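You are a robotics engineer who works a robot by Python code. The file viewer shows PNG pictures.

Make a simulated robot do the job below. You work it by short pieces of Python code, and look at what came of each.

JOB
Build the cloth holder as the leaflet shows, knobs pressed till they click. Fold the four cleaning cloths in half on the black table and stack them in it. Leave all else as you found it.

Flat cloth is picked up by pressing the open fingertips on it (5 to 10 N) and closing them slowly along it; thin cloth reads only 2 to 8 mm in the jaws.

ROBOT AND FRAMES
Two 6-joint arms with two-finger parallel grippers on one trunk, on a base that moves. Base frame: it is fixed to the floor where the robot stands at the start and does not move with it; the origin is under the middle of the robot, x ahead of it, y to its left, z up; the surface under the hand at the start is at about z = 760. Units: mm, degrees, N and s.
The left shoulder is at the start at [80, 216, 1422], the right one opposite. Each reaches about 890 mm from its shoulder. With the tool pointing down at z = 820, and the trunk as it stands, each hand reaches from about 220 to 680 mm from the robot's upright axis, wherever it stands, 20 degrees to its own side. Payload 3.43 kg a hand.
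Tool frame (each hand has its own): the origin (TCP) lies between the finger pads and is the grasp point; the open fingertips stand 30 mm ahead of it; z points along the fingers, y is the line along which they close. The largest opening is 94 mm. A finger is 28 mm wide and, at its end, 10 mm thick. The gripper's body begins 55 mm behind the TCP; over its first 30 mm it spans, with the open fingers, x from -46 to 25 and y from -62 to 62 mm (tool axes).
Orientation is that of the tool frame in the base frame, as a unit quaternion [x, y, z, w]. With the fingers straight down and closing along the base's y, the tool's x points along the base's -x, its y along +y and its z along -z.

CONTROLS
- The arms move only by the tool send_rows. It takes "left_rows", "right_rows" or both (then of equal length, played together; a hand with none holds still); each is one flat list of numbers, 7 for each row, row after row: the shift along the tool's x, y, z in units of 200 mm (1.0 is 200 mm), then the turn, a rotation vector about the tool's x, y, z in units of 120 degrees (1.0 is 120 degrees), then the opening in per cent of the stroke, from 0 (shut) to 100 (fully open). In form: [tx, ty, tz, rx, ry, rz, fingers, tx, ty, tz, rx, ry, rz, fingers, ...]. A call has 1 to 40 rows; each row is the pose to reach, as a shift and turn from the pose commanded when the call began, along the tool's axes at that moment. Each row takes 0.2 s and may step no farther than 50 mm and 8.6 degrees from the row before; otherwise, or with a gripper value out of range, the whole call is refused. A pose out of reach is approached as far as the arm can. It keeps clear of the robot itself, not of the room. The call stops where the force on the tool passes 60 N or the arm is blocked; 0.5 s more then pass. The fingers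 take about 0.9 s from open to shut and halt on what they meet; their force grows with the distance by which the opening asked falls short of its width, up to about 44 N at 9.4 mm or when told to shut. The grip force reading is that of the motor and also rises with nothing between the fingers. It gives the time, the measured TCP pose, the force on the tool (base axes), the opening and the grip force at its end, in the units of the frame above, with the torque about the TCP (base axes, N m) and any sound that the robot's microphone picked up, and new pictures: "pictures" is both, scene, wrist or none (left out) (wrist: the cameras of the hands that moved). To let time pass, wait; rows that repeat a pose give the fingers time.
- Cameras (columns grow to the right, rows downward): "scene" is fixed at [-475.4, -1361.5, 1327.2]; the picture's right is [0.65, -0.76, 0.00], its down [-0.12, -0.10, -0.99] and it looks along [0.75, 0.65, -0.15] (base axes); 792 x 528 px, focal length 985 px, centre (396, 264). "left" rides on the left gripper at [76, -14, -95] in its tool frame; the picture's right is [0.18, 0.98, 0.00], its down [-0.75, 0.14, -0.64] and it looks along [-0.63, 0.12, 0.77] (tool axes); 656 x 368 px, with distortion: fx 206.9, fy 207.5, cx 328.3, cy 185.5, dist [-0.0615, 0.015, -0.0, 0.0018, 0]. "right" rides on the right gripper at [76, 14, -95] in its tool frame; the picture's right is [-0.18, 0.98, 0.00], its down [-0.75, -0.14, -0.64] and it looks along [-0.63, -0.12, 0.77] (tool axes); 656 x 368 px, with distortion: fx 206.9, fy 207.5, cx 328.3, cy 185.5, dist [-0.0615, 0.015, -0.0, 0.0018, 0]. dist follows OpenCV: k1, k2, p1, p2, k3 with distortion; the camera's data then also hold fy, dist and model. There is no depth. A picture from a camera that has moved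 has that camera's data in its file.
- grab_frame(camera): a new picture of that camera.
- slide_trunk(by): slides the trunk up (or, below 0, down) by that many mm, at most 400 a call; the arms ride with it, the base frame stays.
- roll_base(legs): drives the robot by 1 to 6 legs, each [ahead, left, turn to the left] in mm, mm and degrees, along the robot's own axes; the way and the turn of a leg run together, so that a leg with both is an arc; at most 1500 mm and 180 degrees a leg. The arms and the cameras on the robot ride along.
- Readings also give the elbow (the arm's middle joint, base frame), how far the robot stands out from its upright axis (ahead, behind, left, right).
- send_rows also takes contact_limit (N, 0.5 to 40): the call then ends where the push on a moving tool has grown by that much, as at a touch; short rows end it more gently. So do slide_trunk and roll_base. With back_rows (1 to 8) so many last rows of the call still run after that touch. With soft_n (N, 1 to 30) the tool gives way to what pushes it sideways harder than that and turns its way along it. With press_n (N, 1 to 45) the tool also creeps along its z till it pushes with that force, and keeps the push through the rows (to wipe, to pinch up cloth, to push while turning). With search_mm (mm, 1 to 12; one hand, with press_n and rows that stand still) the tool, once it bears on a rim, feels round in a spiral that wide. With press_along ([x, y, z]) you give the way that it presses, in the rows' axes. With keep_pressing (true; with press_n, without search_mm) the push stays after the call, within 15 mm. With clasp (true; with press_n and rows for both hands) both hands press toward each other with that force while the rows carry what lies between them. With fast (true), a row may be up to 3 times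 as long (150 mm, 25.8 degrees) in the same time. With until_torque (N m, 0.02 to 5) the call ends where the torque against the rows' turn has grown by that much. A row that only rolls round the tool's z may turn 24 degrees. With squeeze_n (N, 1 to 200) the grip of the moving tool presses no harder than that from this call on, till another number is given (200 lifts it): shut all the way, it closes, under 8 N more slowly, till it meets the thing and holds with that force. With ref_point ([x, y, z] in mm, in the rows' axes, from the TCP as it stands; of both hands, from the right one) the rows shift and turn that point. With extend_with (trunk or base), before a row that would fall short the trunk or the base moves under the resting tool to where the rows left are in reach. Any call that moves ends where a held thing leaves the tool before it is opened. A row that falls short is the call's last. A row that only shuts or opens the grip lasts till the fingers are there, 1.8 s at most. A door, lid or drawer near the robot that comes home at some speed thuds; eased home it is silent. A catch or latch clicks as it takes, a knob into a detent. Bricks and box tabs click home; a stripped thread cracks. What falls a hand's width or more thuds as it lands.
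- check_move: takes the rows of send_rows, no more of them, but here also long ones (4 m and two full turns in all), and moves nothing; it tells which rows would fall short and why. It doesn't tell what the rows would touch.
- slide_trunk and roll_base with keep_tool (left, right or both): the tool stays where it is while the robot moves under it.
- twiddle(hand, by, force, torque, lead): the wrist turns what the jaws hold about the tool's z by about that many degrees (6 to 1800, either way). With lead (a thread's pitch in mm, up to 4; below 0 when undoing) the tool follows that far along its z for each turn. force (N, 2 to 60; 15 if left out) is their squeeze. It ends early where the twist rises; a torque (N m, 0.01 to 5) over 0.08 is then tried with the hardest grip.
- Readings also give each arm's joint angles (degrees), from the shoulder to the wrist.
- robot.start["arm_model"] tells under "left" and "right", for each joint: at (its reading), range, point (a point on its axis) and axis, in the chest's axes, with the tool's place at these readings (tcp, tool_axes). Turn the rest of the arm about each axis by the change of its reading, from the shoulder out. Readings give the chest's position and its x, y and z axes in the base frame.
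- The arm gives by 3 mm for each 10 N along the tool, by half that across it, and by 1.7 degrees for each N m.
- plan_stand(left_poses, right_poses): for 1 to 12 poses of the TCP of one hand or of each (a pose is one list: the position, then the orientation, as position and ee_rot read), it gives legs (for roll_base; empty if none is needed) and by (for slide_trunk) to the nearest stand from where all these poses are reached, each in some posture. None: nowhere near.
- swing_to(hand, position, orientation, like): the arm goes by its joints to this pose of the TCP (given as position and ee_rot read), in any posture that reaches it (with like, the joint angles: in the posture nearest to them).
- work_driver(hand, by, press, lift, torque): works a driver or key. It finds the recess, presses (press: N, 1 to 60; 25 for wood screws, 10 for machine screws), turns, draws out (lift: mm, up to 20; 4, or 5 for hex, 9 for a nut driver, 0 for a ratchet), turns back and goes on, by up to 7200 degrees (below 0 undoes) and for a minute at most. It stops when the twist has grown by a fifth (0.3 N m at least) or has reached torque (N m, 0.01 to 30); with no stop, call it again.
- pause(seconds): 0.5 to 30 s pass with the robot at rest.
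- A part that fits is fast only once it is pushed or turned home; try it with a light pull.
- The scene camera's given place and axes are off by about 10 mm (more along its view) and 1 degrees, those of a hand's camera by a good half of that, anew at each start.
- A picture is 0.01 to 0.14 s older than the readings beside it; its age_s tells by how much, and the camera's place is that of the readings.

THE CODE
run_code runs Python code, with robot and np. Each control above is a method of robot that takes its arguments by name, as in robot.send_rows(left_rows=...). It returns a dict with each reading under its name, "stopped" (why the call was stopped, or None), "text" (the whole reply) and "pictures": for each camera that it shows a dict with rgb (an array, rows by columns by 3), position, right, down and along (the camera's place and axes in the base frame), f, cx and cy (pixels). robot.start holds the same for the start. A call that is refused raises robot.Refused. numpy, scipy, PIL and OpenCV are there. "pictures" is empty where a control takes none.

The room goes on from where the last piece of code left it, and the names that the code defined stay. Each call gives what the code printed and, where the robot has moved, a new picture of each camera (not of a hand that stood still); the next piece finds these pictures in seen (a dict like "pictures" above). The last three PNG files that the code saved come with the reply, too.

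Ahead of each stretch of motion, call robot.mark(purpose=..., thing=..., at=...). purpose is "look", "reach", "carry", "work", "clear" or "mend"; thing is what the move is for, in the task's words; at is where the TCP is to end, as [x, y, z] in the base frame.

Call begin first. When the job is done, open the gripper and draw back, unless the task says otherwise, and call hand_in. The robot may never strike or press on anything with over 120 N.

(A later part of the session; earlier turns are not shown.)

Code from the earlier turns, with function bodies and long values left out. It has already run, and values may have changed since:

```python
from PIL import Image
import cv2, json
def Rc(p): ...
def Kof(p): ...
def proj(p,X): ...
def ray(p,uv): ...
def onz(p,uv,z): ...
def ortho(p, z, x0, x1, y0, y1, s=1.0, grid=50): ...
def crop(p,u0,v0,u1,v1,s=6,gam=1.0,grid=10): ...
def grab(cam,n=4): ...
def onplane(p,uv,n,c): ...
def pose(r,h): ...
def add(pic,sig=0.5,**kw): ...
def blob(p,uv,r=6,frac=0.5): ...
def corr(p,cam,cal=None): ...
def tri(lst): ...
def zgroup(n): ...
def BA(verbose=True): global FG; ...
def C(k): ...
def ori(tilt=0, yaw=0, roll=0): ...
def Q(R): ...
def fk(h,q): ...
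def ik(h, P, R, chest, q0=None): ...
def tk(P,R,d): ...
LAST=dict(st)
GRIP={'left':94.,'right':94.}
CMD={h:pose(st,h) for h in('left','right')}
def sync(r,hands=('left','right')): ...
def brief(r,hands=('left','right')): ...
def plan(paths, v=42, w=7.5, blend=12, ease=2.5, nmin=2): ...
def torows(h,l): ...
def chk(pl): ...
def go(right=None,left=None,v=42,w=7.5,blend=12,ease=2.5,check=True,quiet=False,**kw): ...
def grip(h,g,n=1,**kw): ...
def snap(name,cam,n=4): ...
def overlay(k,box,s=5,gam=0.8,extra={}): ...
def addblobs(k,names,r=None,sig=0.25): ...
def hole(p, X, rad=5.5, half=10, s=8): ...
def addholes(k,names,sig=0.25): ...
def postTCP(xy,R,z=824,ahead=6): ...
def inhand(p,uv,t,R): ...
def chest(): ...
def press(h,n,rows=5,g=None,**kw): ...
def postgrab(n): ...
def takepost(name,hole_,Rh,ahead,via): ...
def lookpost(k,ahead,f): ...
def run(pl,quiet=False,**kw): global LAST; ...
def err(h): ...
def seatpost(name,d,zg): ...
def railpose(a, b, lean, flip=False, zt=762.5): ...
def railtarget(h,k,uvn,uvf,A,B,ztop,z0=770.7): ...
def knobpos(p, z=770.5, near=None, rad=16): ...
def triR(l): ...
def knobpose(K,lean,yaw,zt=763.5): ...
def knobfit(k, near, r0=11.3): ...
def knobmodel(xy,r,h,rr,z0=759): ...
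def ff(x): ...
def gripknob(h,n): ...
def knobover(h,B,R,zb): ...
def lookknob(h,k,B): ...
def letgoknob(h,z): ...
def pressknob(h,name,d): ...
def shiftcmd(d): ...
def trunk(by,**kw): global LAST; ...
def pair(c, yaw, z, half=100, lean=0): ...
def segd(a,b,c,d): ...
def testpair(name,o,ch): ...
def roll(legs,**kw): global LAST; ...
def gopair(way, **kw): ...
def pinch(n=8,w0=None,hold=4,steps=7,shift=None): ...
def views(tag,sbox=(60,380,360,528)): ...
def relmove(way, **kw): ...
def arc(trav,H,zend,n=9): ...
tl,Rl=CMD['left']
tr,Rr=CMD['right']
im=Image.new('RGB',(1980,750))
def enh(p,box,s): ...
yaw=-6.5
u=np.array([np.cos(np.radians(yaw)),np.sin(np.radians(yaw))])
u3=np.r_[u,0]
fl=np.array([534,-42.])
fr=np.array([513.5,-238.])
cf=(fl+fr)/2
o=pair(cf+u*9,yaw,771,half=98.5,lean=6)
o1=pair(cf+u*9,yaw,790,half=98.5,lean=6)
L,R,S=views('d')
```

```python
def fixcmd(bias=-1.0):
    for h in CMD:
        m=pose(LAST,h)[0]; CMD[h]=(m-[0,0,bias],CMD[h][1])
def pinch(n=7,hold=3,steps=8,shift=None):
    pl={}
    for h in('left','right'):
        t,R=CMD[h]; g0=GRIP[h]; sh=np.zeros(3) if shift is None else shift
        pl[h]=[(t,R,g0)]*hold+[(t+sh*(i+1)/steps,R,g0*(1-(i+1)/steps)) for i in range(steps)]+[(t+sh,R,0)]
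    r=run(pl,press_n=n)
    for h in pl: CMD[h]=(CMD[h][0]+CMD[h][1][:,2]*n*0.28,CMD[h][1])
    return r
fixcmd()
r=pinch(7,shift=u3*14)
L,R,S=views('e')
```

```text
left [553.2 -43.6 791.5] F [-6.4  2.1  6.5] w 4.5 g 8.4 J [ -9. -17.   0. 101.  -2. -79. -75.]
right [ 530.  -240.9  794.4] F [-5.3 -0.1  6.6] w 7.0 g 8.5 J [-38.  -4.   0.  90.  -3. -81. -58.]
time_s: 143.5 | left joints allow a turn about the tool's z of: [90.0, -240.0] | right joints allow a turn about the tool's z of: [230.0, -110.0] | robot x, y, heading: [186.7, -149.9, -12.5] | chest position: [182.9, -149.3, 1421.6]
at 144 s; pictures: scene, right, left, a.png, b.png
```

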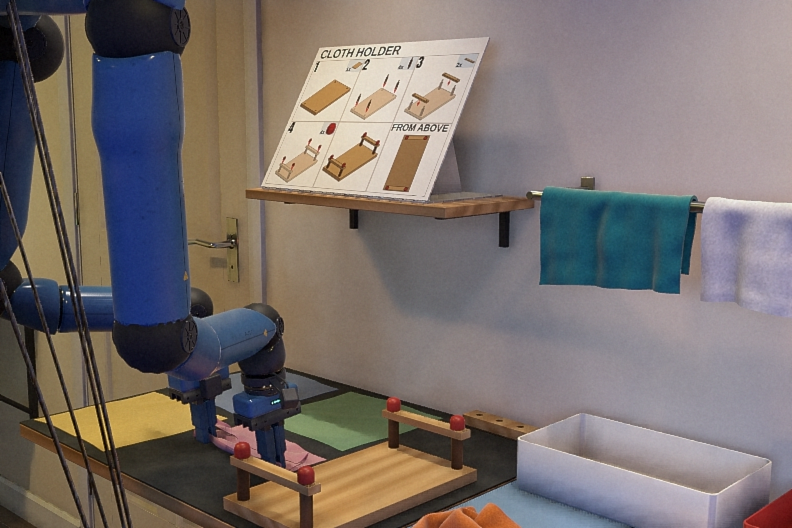

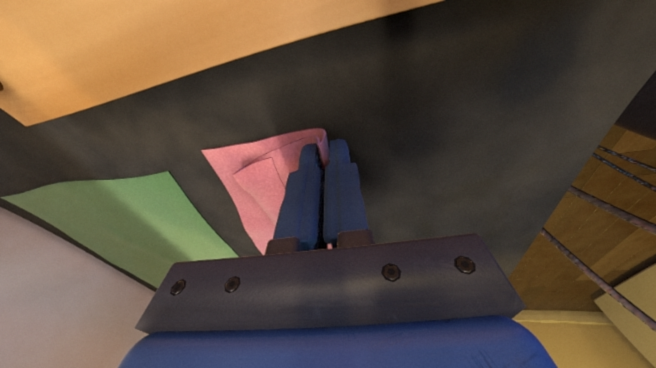

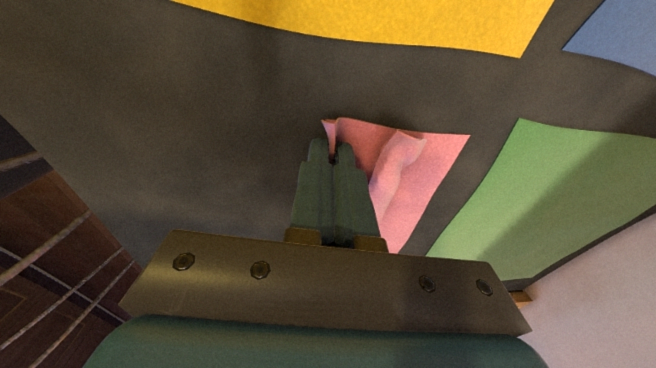

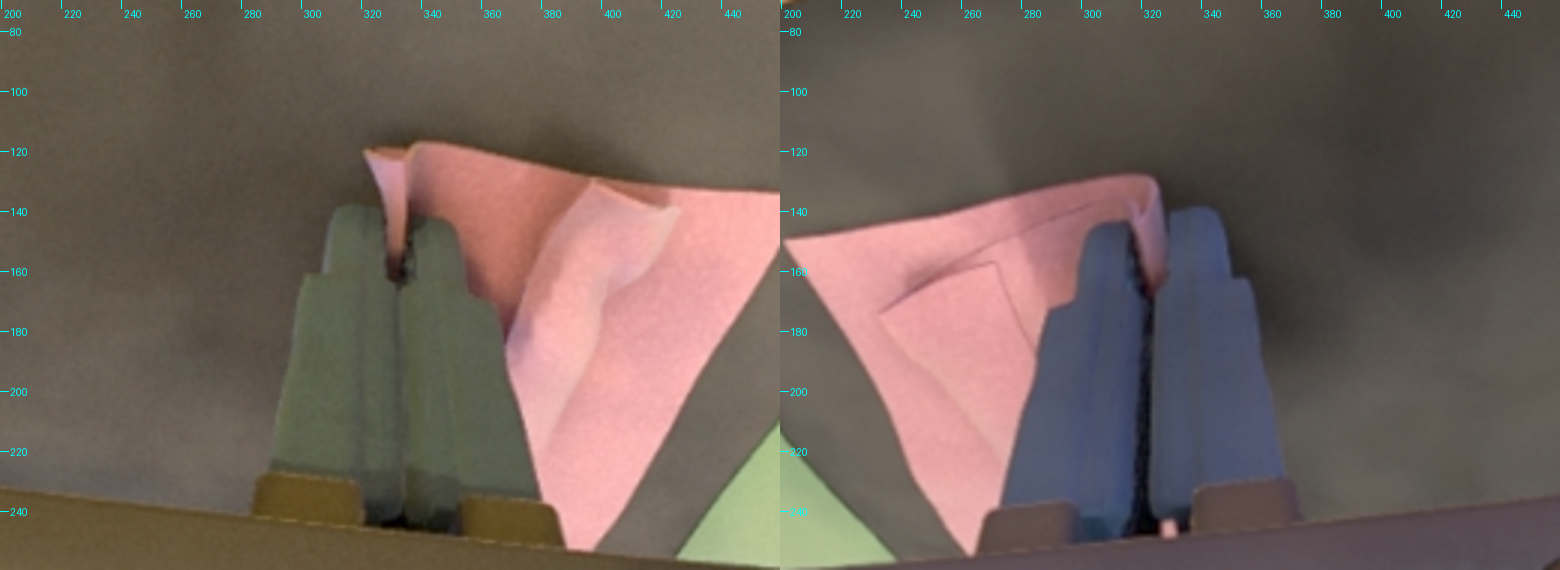

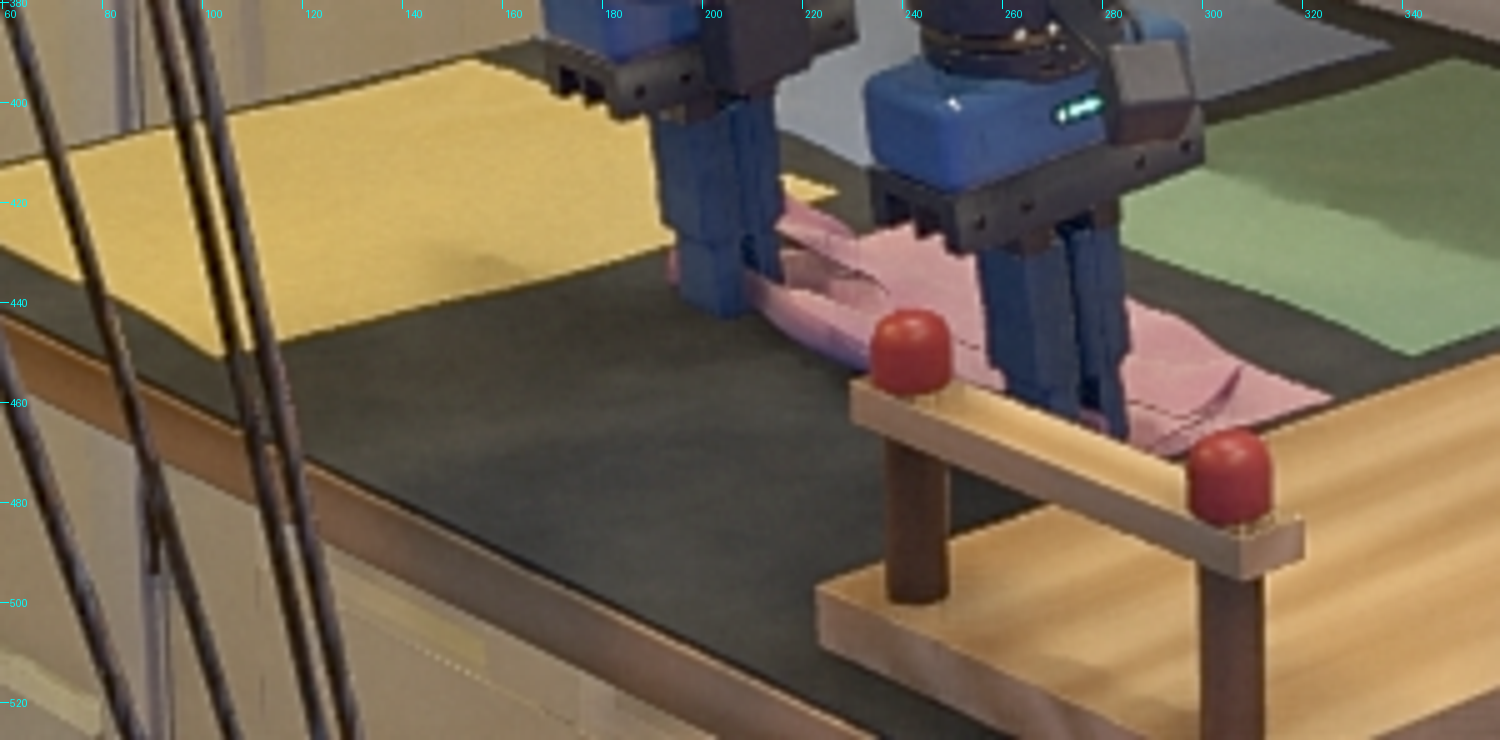

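```python
robot.mark(purpose='mend',thing='pink cloth',at=(CMD['right'][0]+u3*55+[0,0,135]).tolist())
r=relmove([(u3*3+[0,0,35],0),(u3*25+[0,0,90],0),(u3*55+[0,0,138],0)],v=24); err('left'); err('right')
L,R,S=views('f',(120,340,420,500))
```

```text
left [611.1 -50.4 927.4] F [-1.7  0.3 -2.5] w 2.4 g 44.1 J [  -6.   -8.    0.  118.   -1. -104.  -79.]
right [ 587.1 -247.1  930.4] F [-0.3  0.6  1. ] w 2.1 g 44.3 J [ -33.    4.    0.  106.   -3. -104.  -63.]
time_s: 145.8 | left joints allow a turn about the tool's z of: [90.0, -250.0] | right joints allow a turn about the tool's z of: [230.0, -100.0] | robot x, y, heading: [186.6, -149.9, -12.5] | chest position: [185.5, -149.7, 1421.6]
left off by [ 3.  -0.6 -0.2] [0.09, 0.07, 0.17]
right off by [ 2.2  0.  -0.1] [-0.29, 0.17, -0.17]
at 148 s; pictures: scene, right, left, a.png, b.png
```

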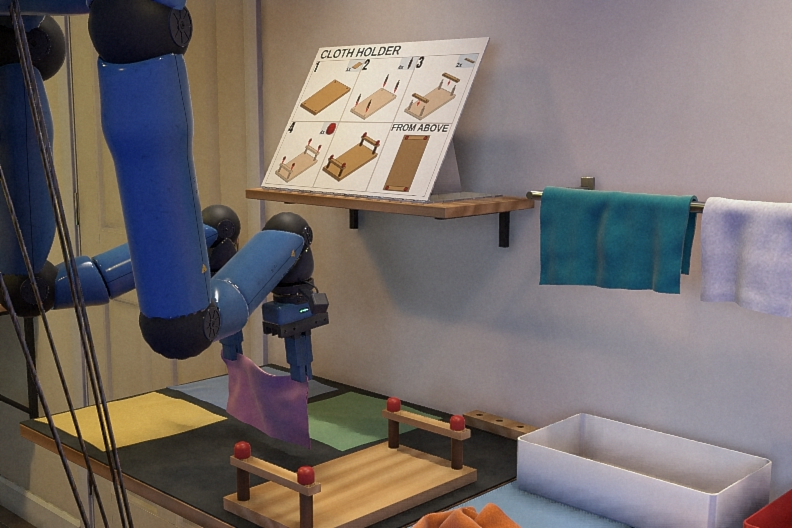

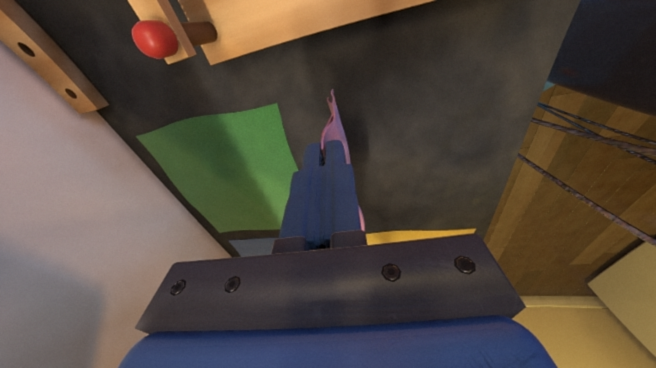

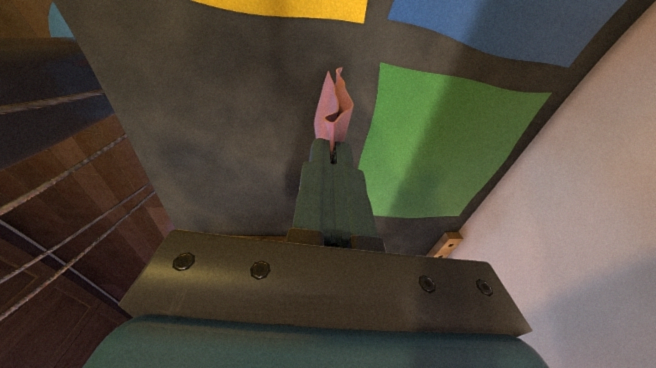

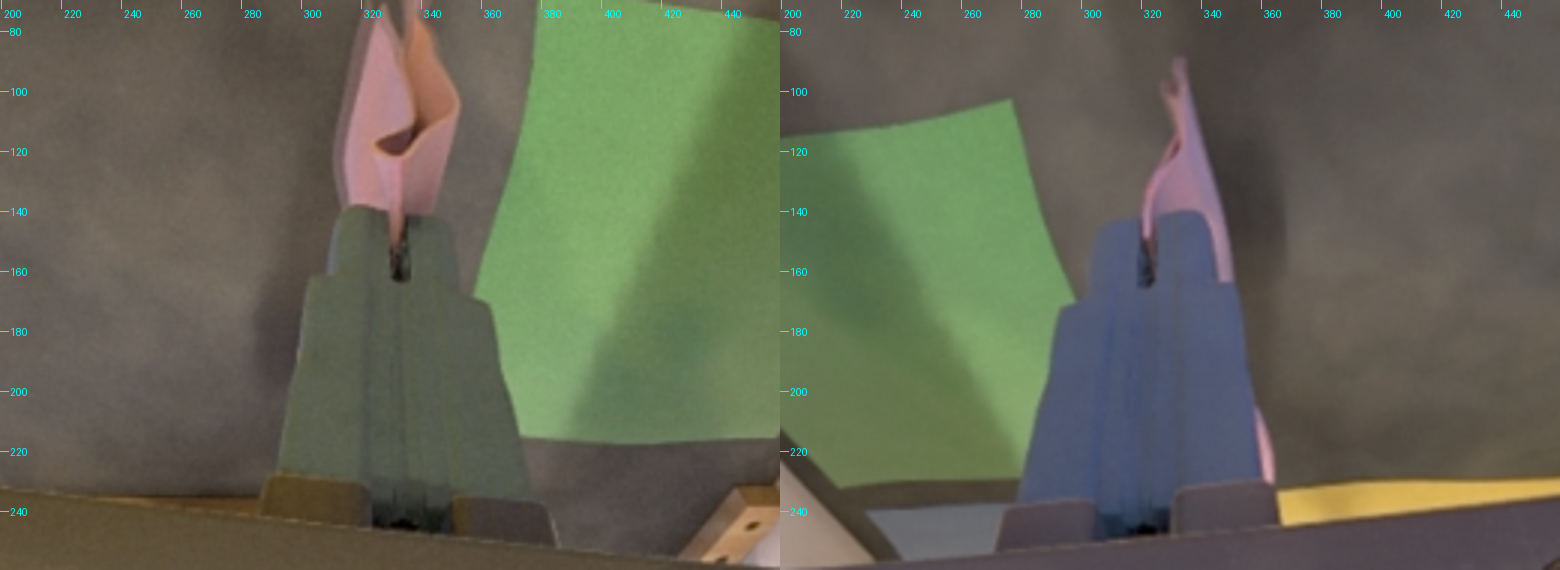

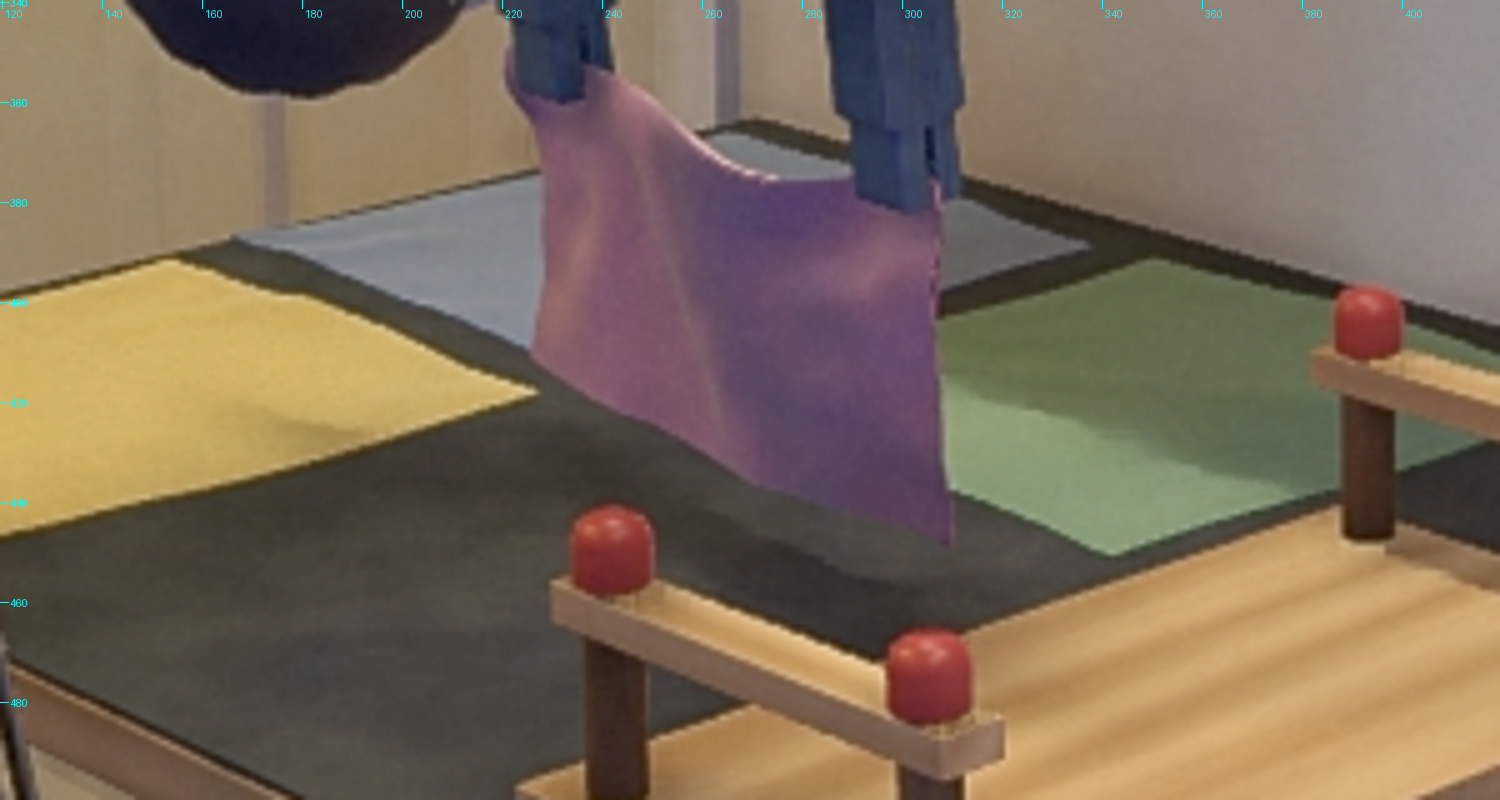

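```python
L=snap('Lf','left',3); R=snap('Rf','right',3); S=snap('Sf','scene',3)
im=Image.new('RGB',(1600,1100)); im.paste(crop(L,295,50,375,160,10,0.7),(0,0)); im.paste(crop(R,290,60,370,170,10,0.7),(800,0)); im.save('a.png')
crop(S,200,340,340,470,8,0.6).save('b.png')
tl=pose(LAST,'left')[0]; tr=pose(LAST,'right')[0]
print(onplane(S,[(226,411),(309.5,449),(270,435.5),(272,375),(221,352),(307,377)],u3,u3@(tl+tr)/2+3))
```

```text
[[ 616.   -26.6  794.3]
 [ 588.7 -266.5  786.8]
 [ 601.  -159.   782.2]
 [ 599.9 -168.1  889.4]
 [ 617.3  -15.8  900.4]
 [ 589.1 -262.7  905.4]]
at 148 s; pictures: a.png, b.png
```

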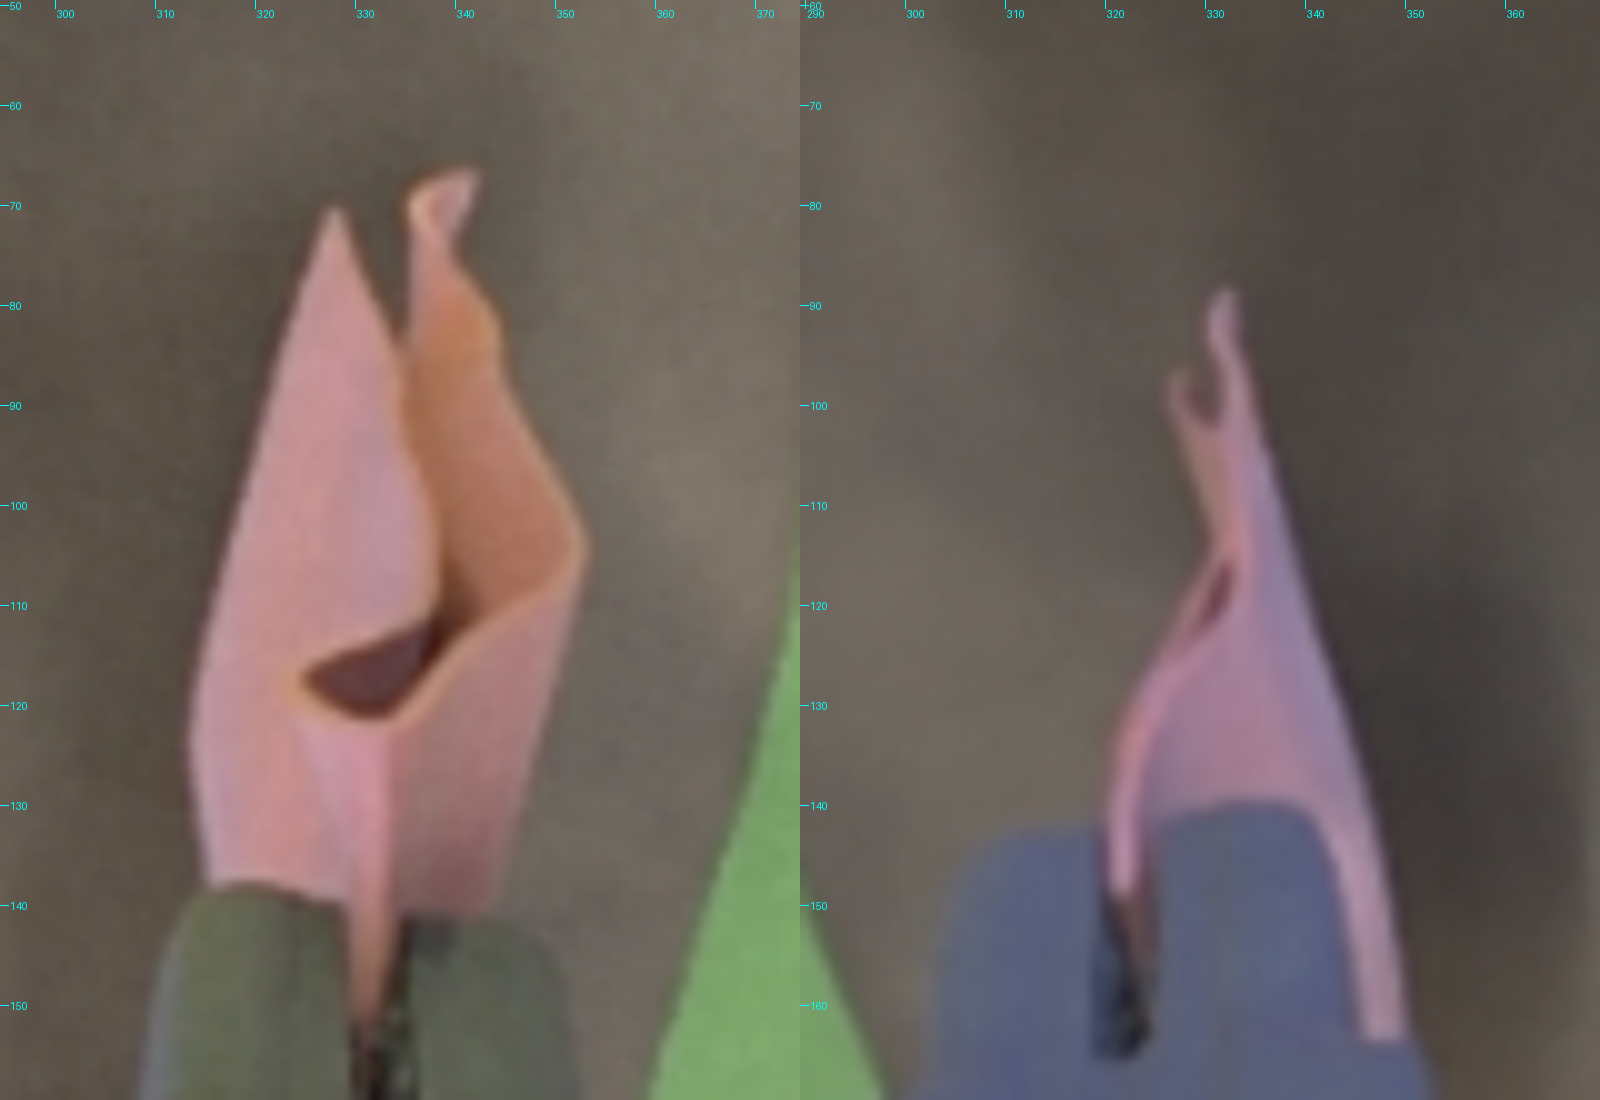

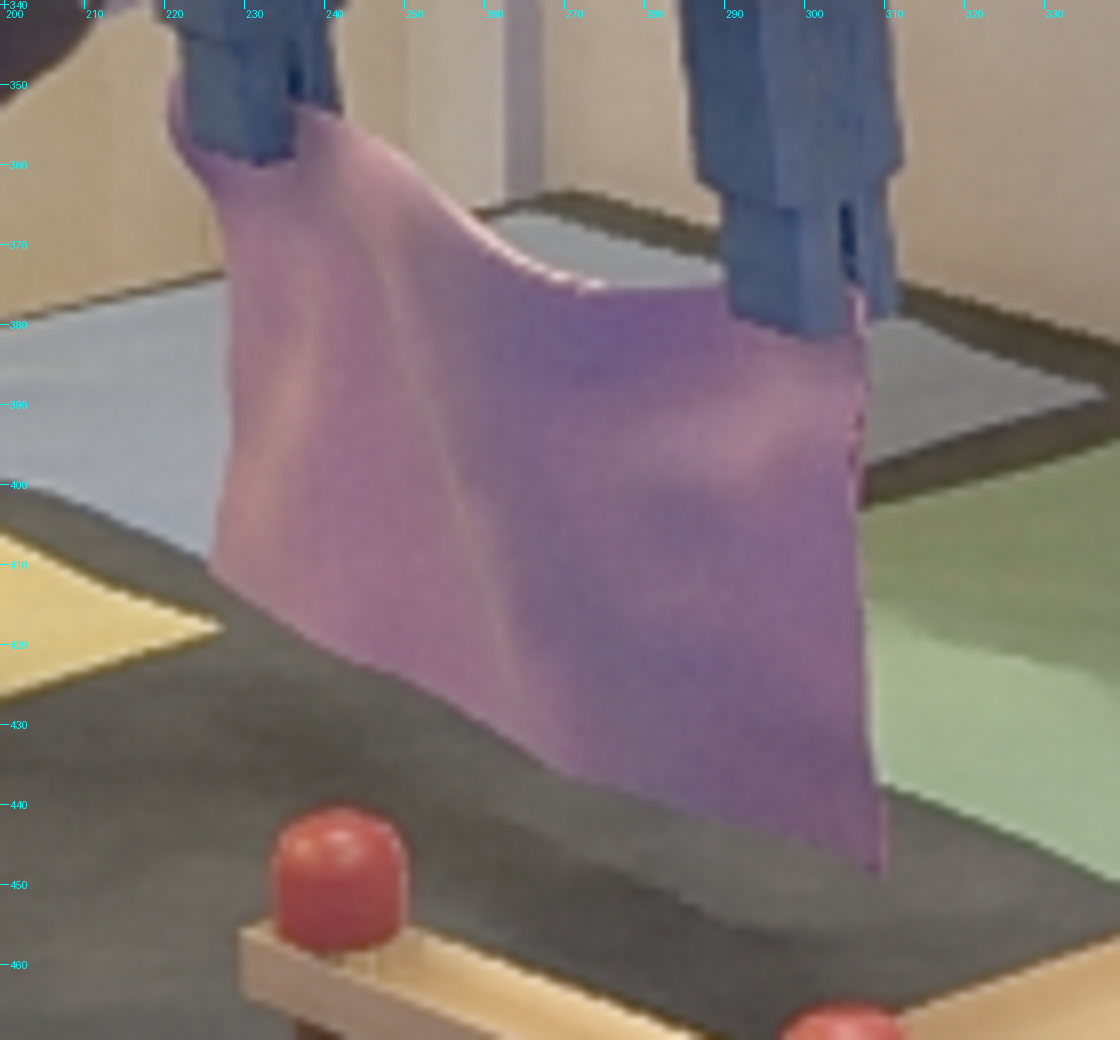

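```python
robot.mark(purpose='mend',thing='pink cloth',at=(CMD['right'][0]+[0,0,12]).tolist())
n3=np.array([-u[1],u[0],0]); pl={}
for h,s in(('left',1),('right',-1)):
    t,R=CMD[h]; b=t+n3*s*2+[0,0,12]-u3*15
    pl[h]=[(b+u3*d,R,0) for d in(-30,35,-35,35,-35,10,0,0)]
print(chk(pl)); r=run(pl,fast=True)
import time; time.sleep(2)
L=snap('Lf','left',2); R=snap('Rf','right',2); S=snap('Sf','scene',2)
im=Image.new('RGB',(1600,1100)); im.paste(crop(L,295,50,375,160,10,0.7),(0,0)); im.paste(crop(R,290,60,370,170,10,0.7),(800,0)); im.save('a.png')
crop(S,200,330,340,470,8,0.6).save('b.png')
```

```text
every row is in reach
left [595.8 -46.8 939.1] F [-1.1  0.9  1.1] w 2.4 g 43.9 J [  -6.  -10.    0.  122.   -1. -106.  -78.]
right [ 572.1 -247.2  941.7] F [ 0.9  1.3 -1.5] w 2.1 g 43.9 J [ -34.    2.    0.  110.   -3. -107.  -63.]
time_s: 150.1 | left joints allow a turn about the tool's z of: [90.0, -250.0] | right joints allow a turn about the tool's z of: [230.0, -110.0] | robot x, y, heading: [186.4, -149.9, -12.5] | chest position: [185.7, -149.7, 1421.6]
at 152 s; pictures: scene, right, left, a.png, b.png
```

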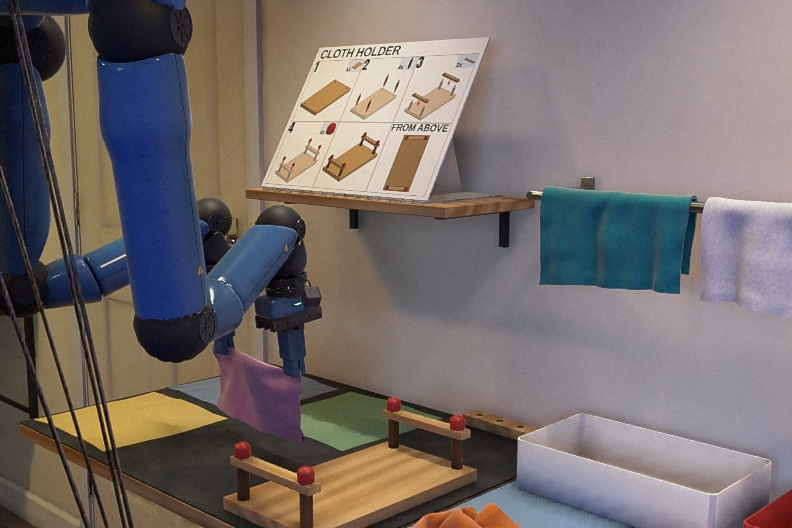

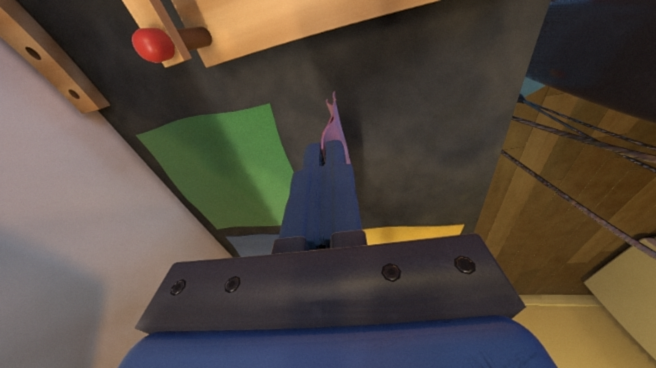

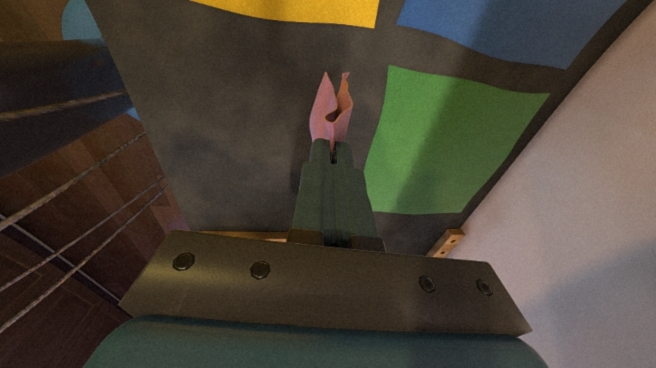

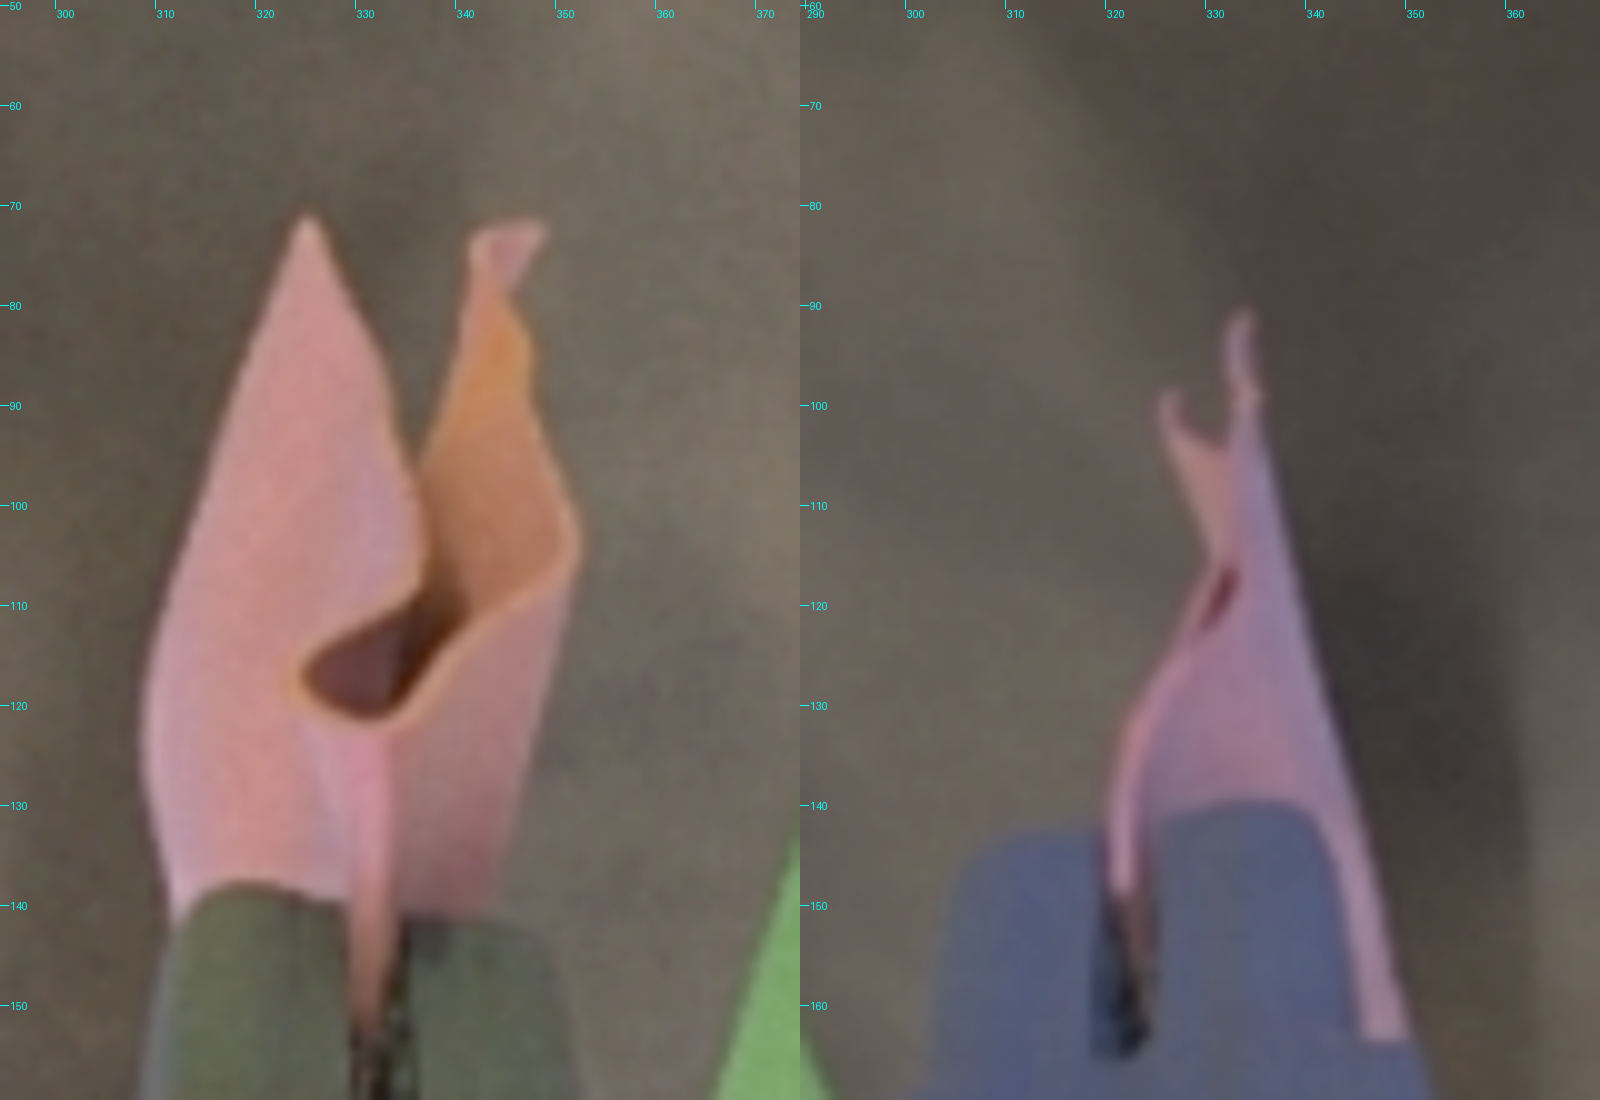

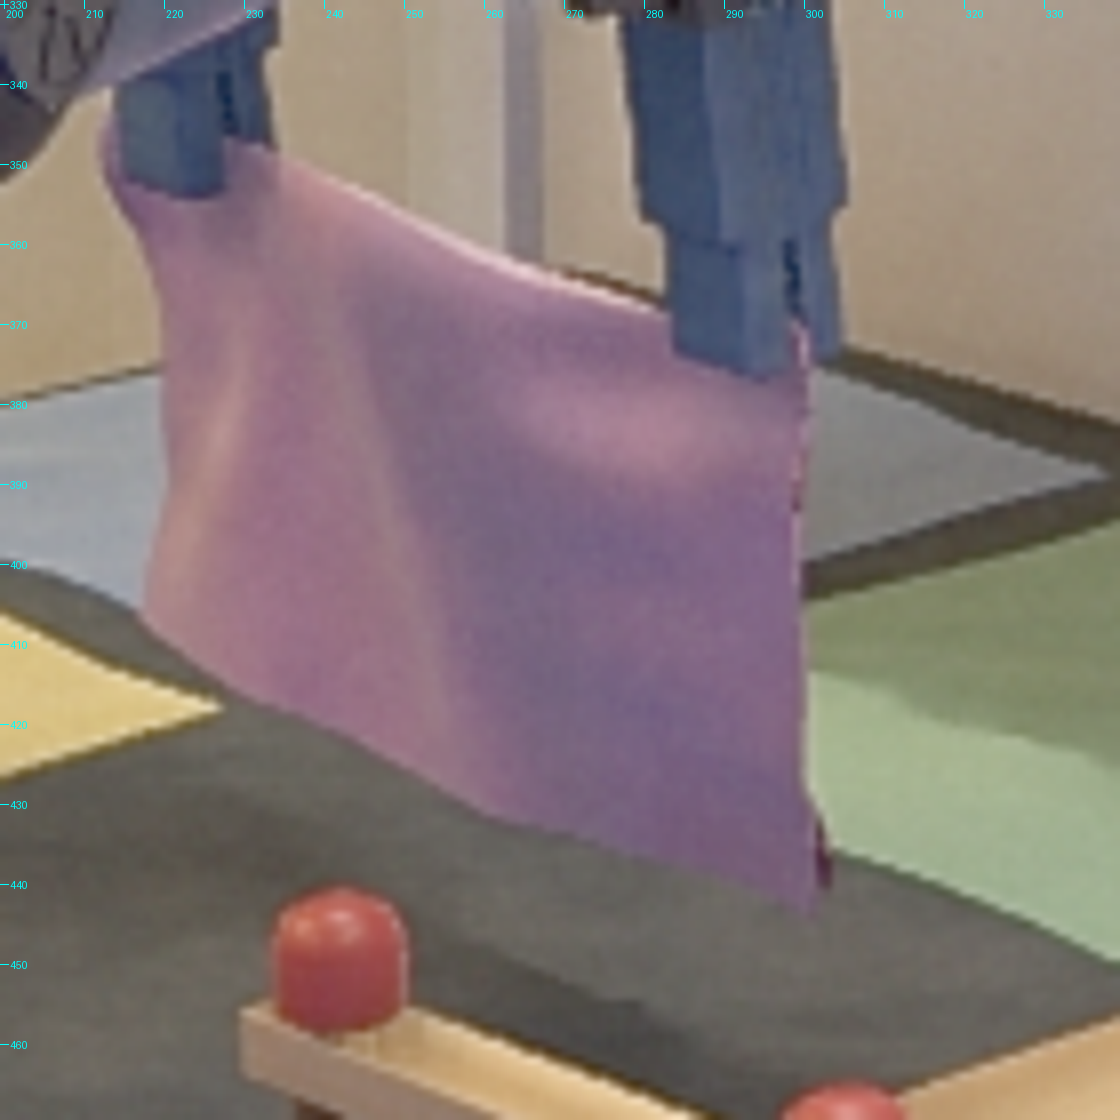

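```python
print(tri([(S,(302.8,440.5)),(R,(326.5,98.5))]),tri([(S,(301,443.5)),(R,(334,90.5))]),tri([(S,(217.5,406)),(L,(325,71))]))
fixcmd()
def tips():
    return {h:CMD[h][0]+CMD[h][1][:,2]*30 for h in CMD}
def cur():
    T=tips(); d=T['left']-T['right']; return (T['left']+T['right'])/2, np.degrees(np.arctan2(d[1],d[0]))-90, np.linalg.norm(d[:2])/2
c,yaw,half=cur(); print(c,yaw,half); u=np.array([np.cos(np.radians(yaw)),np.sin(np.radians(yaw))]); u3=np.r_[u,0]
way=[(pair(c[:2]-u*d,yaw,z,half,ln),0) for d,z,ln in((4,878,6),(25,850,10),(65,815,18),(100,790,26),(120,778,30))]
robot.mark(purpose='work',thing='lay the folded pink cloth on the table',at=way[-1][0]['right'][0].tolist())
r=gopair(way,v=20); err('left'); err('right')
L,R,S=views('g')
im=Image.new('RGB',(1980,750)); im.paste(ortho(L,764,400,650,-300,30,3,25),(0,0)); im.paste(ortho(R,764,400,650,-300,30,3,25),(990,0)); im.save('c.png')
```

```text
[ 586.1 -255.8  799.2] [ 576.2 -261.5  798.2] [606.3 -14.1 803.1]
[ 587.1 -147.4  911.6] -6.744670089603218 100.89827798332337
Traceback (most recent call last):
  File "code67", line 11, in <module>
    r=gopair(way,v=20); err('left'); err('right')
  File "code56", line 4, in gopair
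    return go(left=[(o['left'][0],o['left'][1],g) for o,g in way],right=[(o['right'][0],o['right'][1],g) for o,g in way],**kw)
  File "code10", line 61, in go
    if 'every row is in reach' not in t: raise RuntimeError(t)
                                         ^^^^^^^^^^^^^^^^^^^^^
RuntimeError: right hand would fall short: row 12, 13 (row 12: the arm would meet the robot's body; short by 4.0 mm and 1.0 degrees; no clear posture reaches the last pose from here; it does with the base 0.0 mm ahead and 100.0 to the left; it does with the tool turned by [-8.0, 12.0, -5.0] degrees about the base axes; with extend_with the robot looks for a place from which the rows are in reach)
at 152 s; pictures: scene
```

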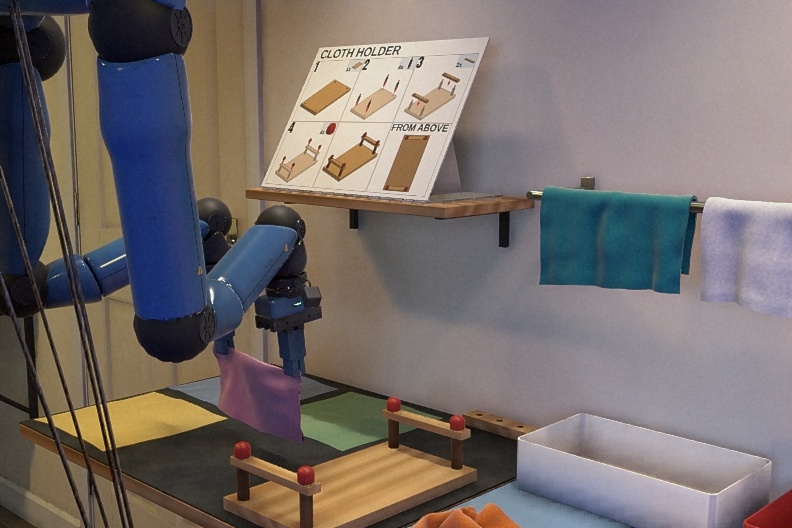

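```python
e=np.array([522,-128.])
way=[(pair(e+u*d,yaw,z,half,ln),0) for d,z,ln in((112,895,6),(114,876,6),(95,850,10),(55,815,18),(20,790,26),(0,778,30))]
robot.mark(purpose='work',thing='lay the folded pink cloth on the table',at=way[-1][0]['right'][0].tolist())
r=gopair(way,v=18,blend=10); err('left'); err('right')
L,R,S=views('g')
im=Image.new('RGB',(1980,750)); im.paste(ortho(L,764,450,700,-300,30,3,25),(0,0)); im.paste(ortho(R,764,450,700,-300,30,3,25),(990,0)); im.save('c.png')
```

```text
left [519.2 -26.  803.4] F [ 0.7  1.3 -0.2] w 2.1 g 44.5 J [-16. -34.   0. 109. -14. -47. -61.]
right [ 495.1 -226.9  803.1] F [0.6 0.3 1.5] w 2.1 g 43.6 J [-55. -17.   0.  98. -25. -63. -33.]
time_s: 155.7 | left joints allow a turn about the tool's z of: [110.0, -230.0] | right joints allow a turn about the tool's z of: [200.0, -140.0] | robot x, y, heading: [186.7, -149.9, -12.5] | chest position: [185.7, -149.8, 1421.6]
left off by [ 0.2  0.  -0.6] [0.2, 0.1, -0.25]
right off by [-0.2 -0.5 -0.9] [0.16, 0.11, -0.1]
at 156 s; pictures: scene, right, left, a.png, b.png, c.png
```

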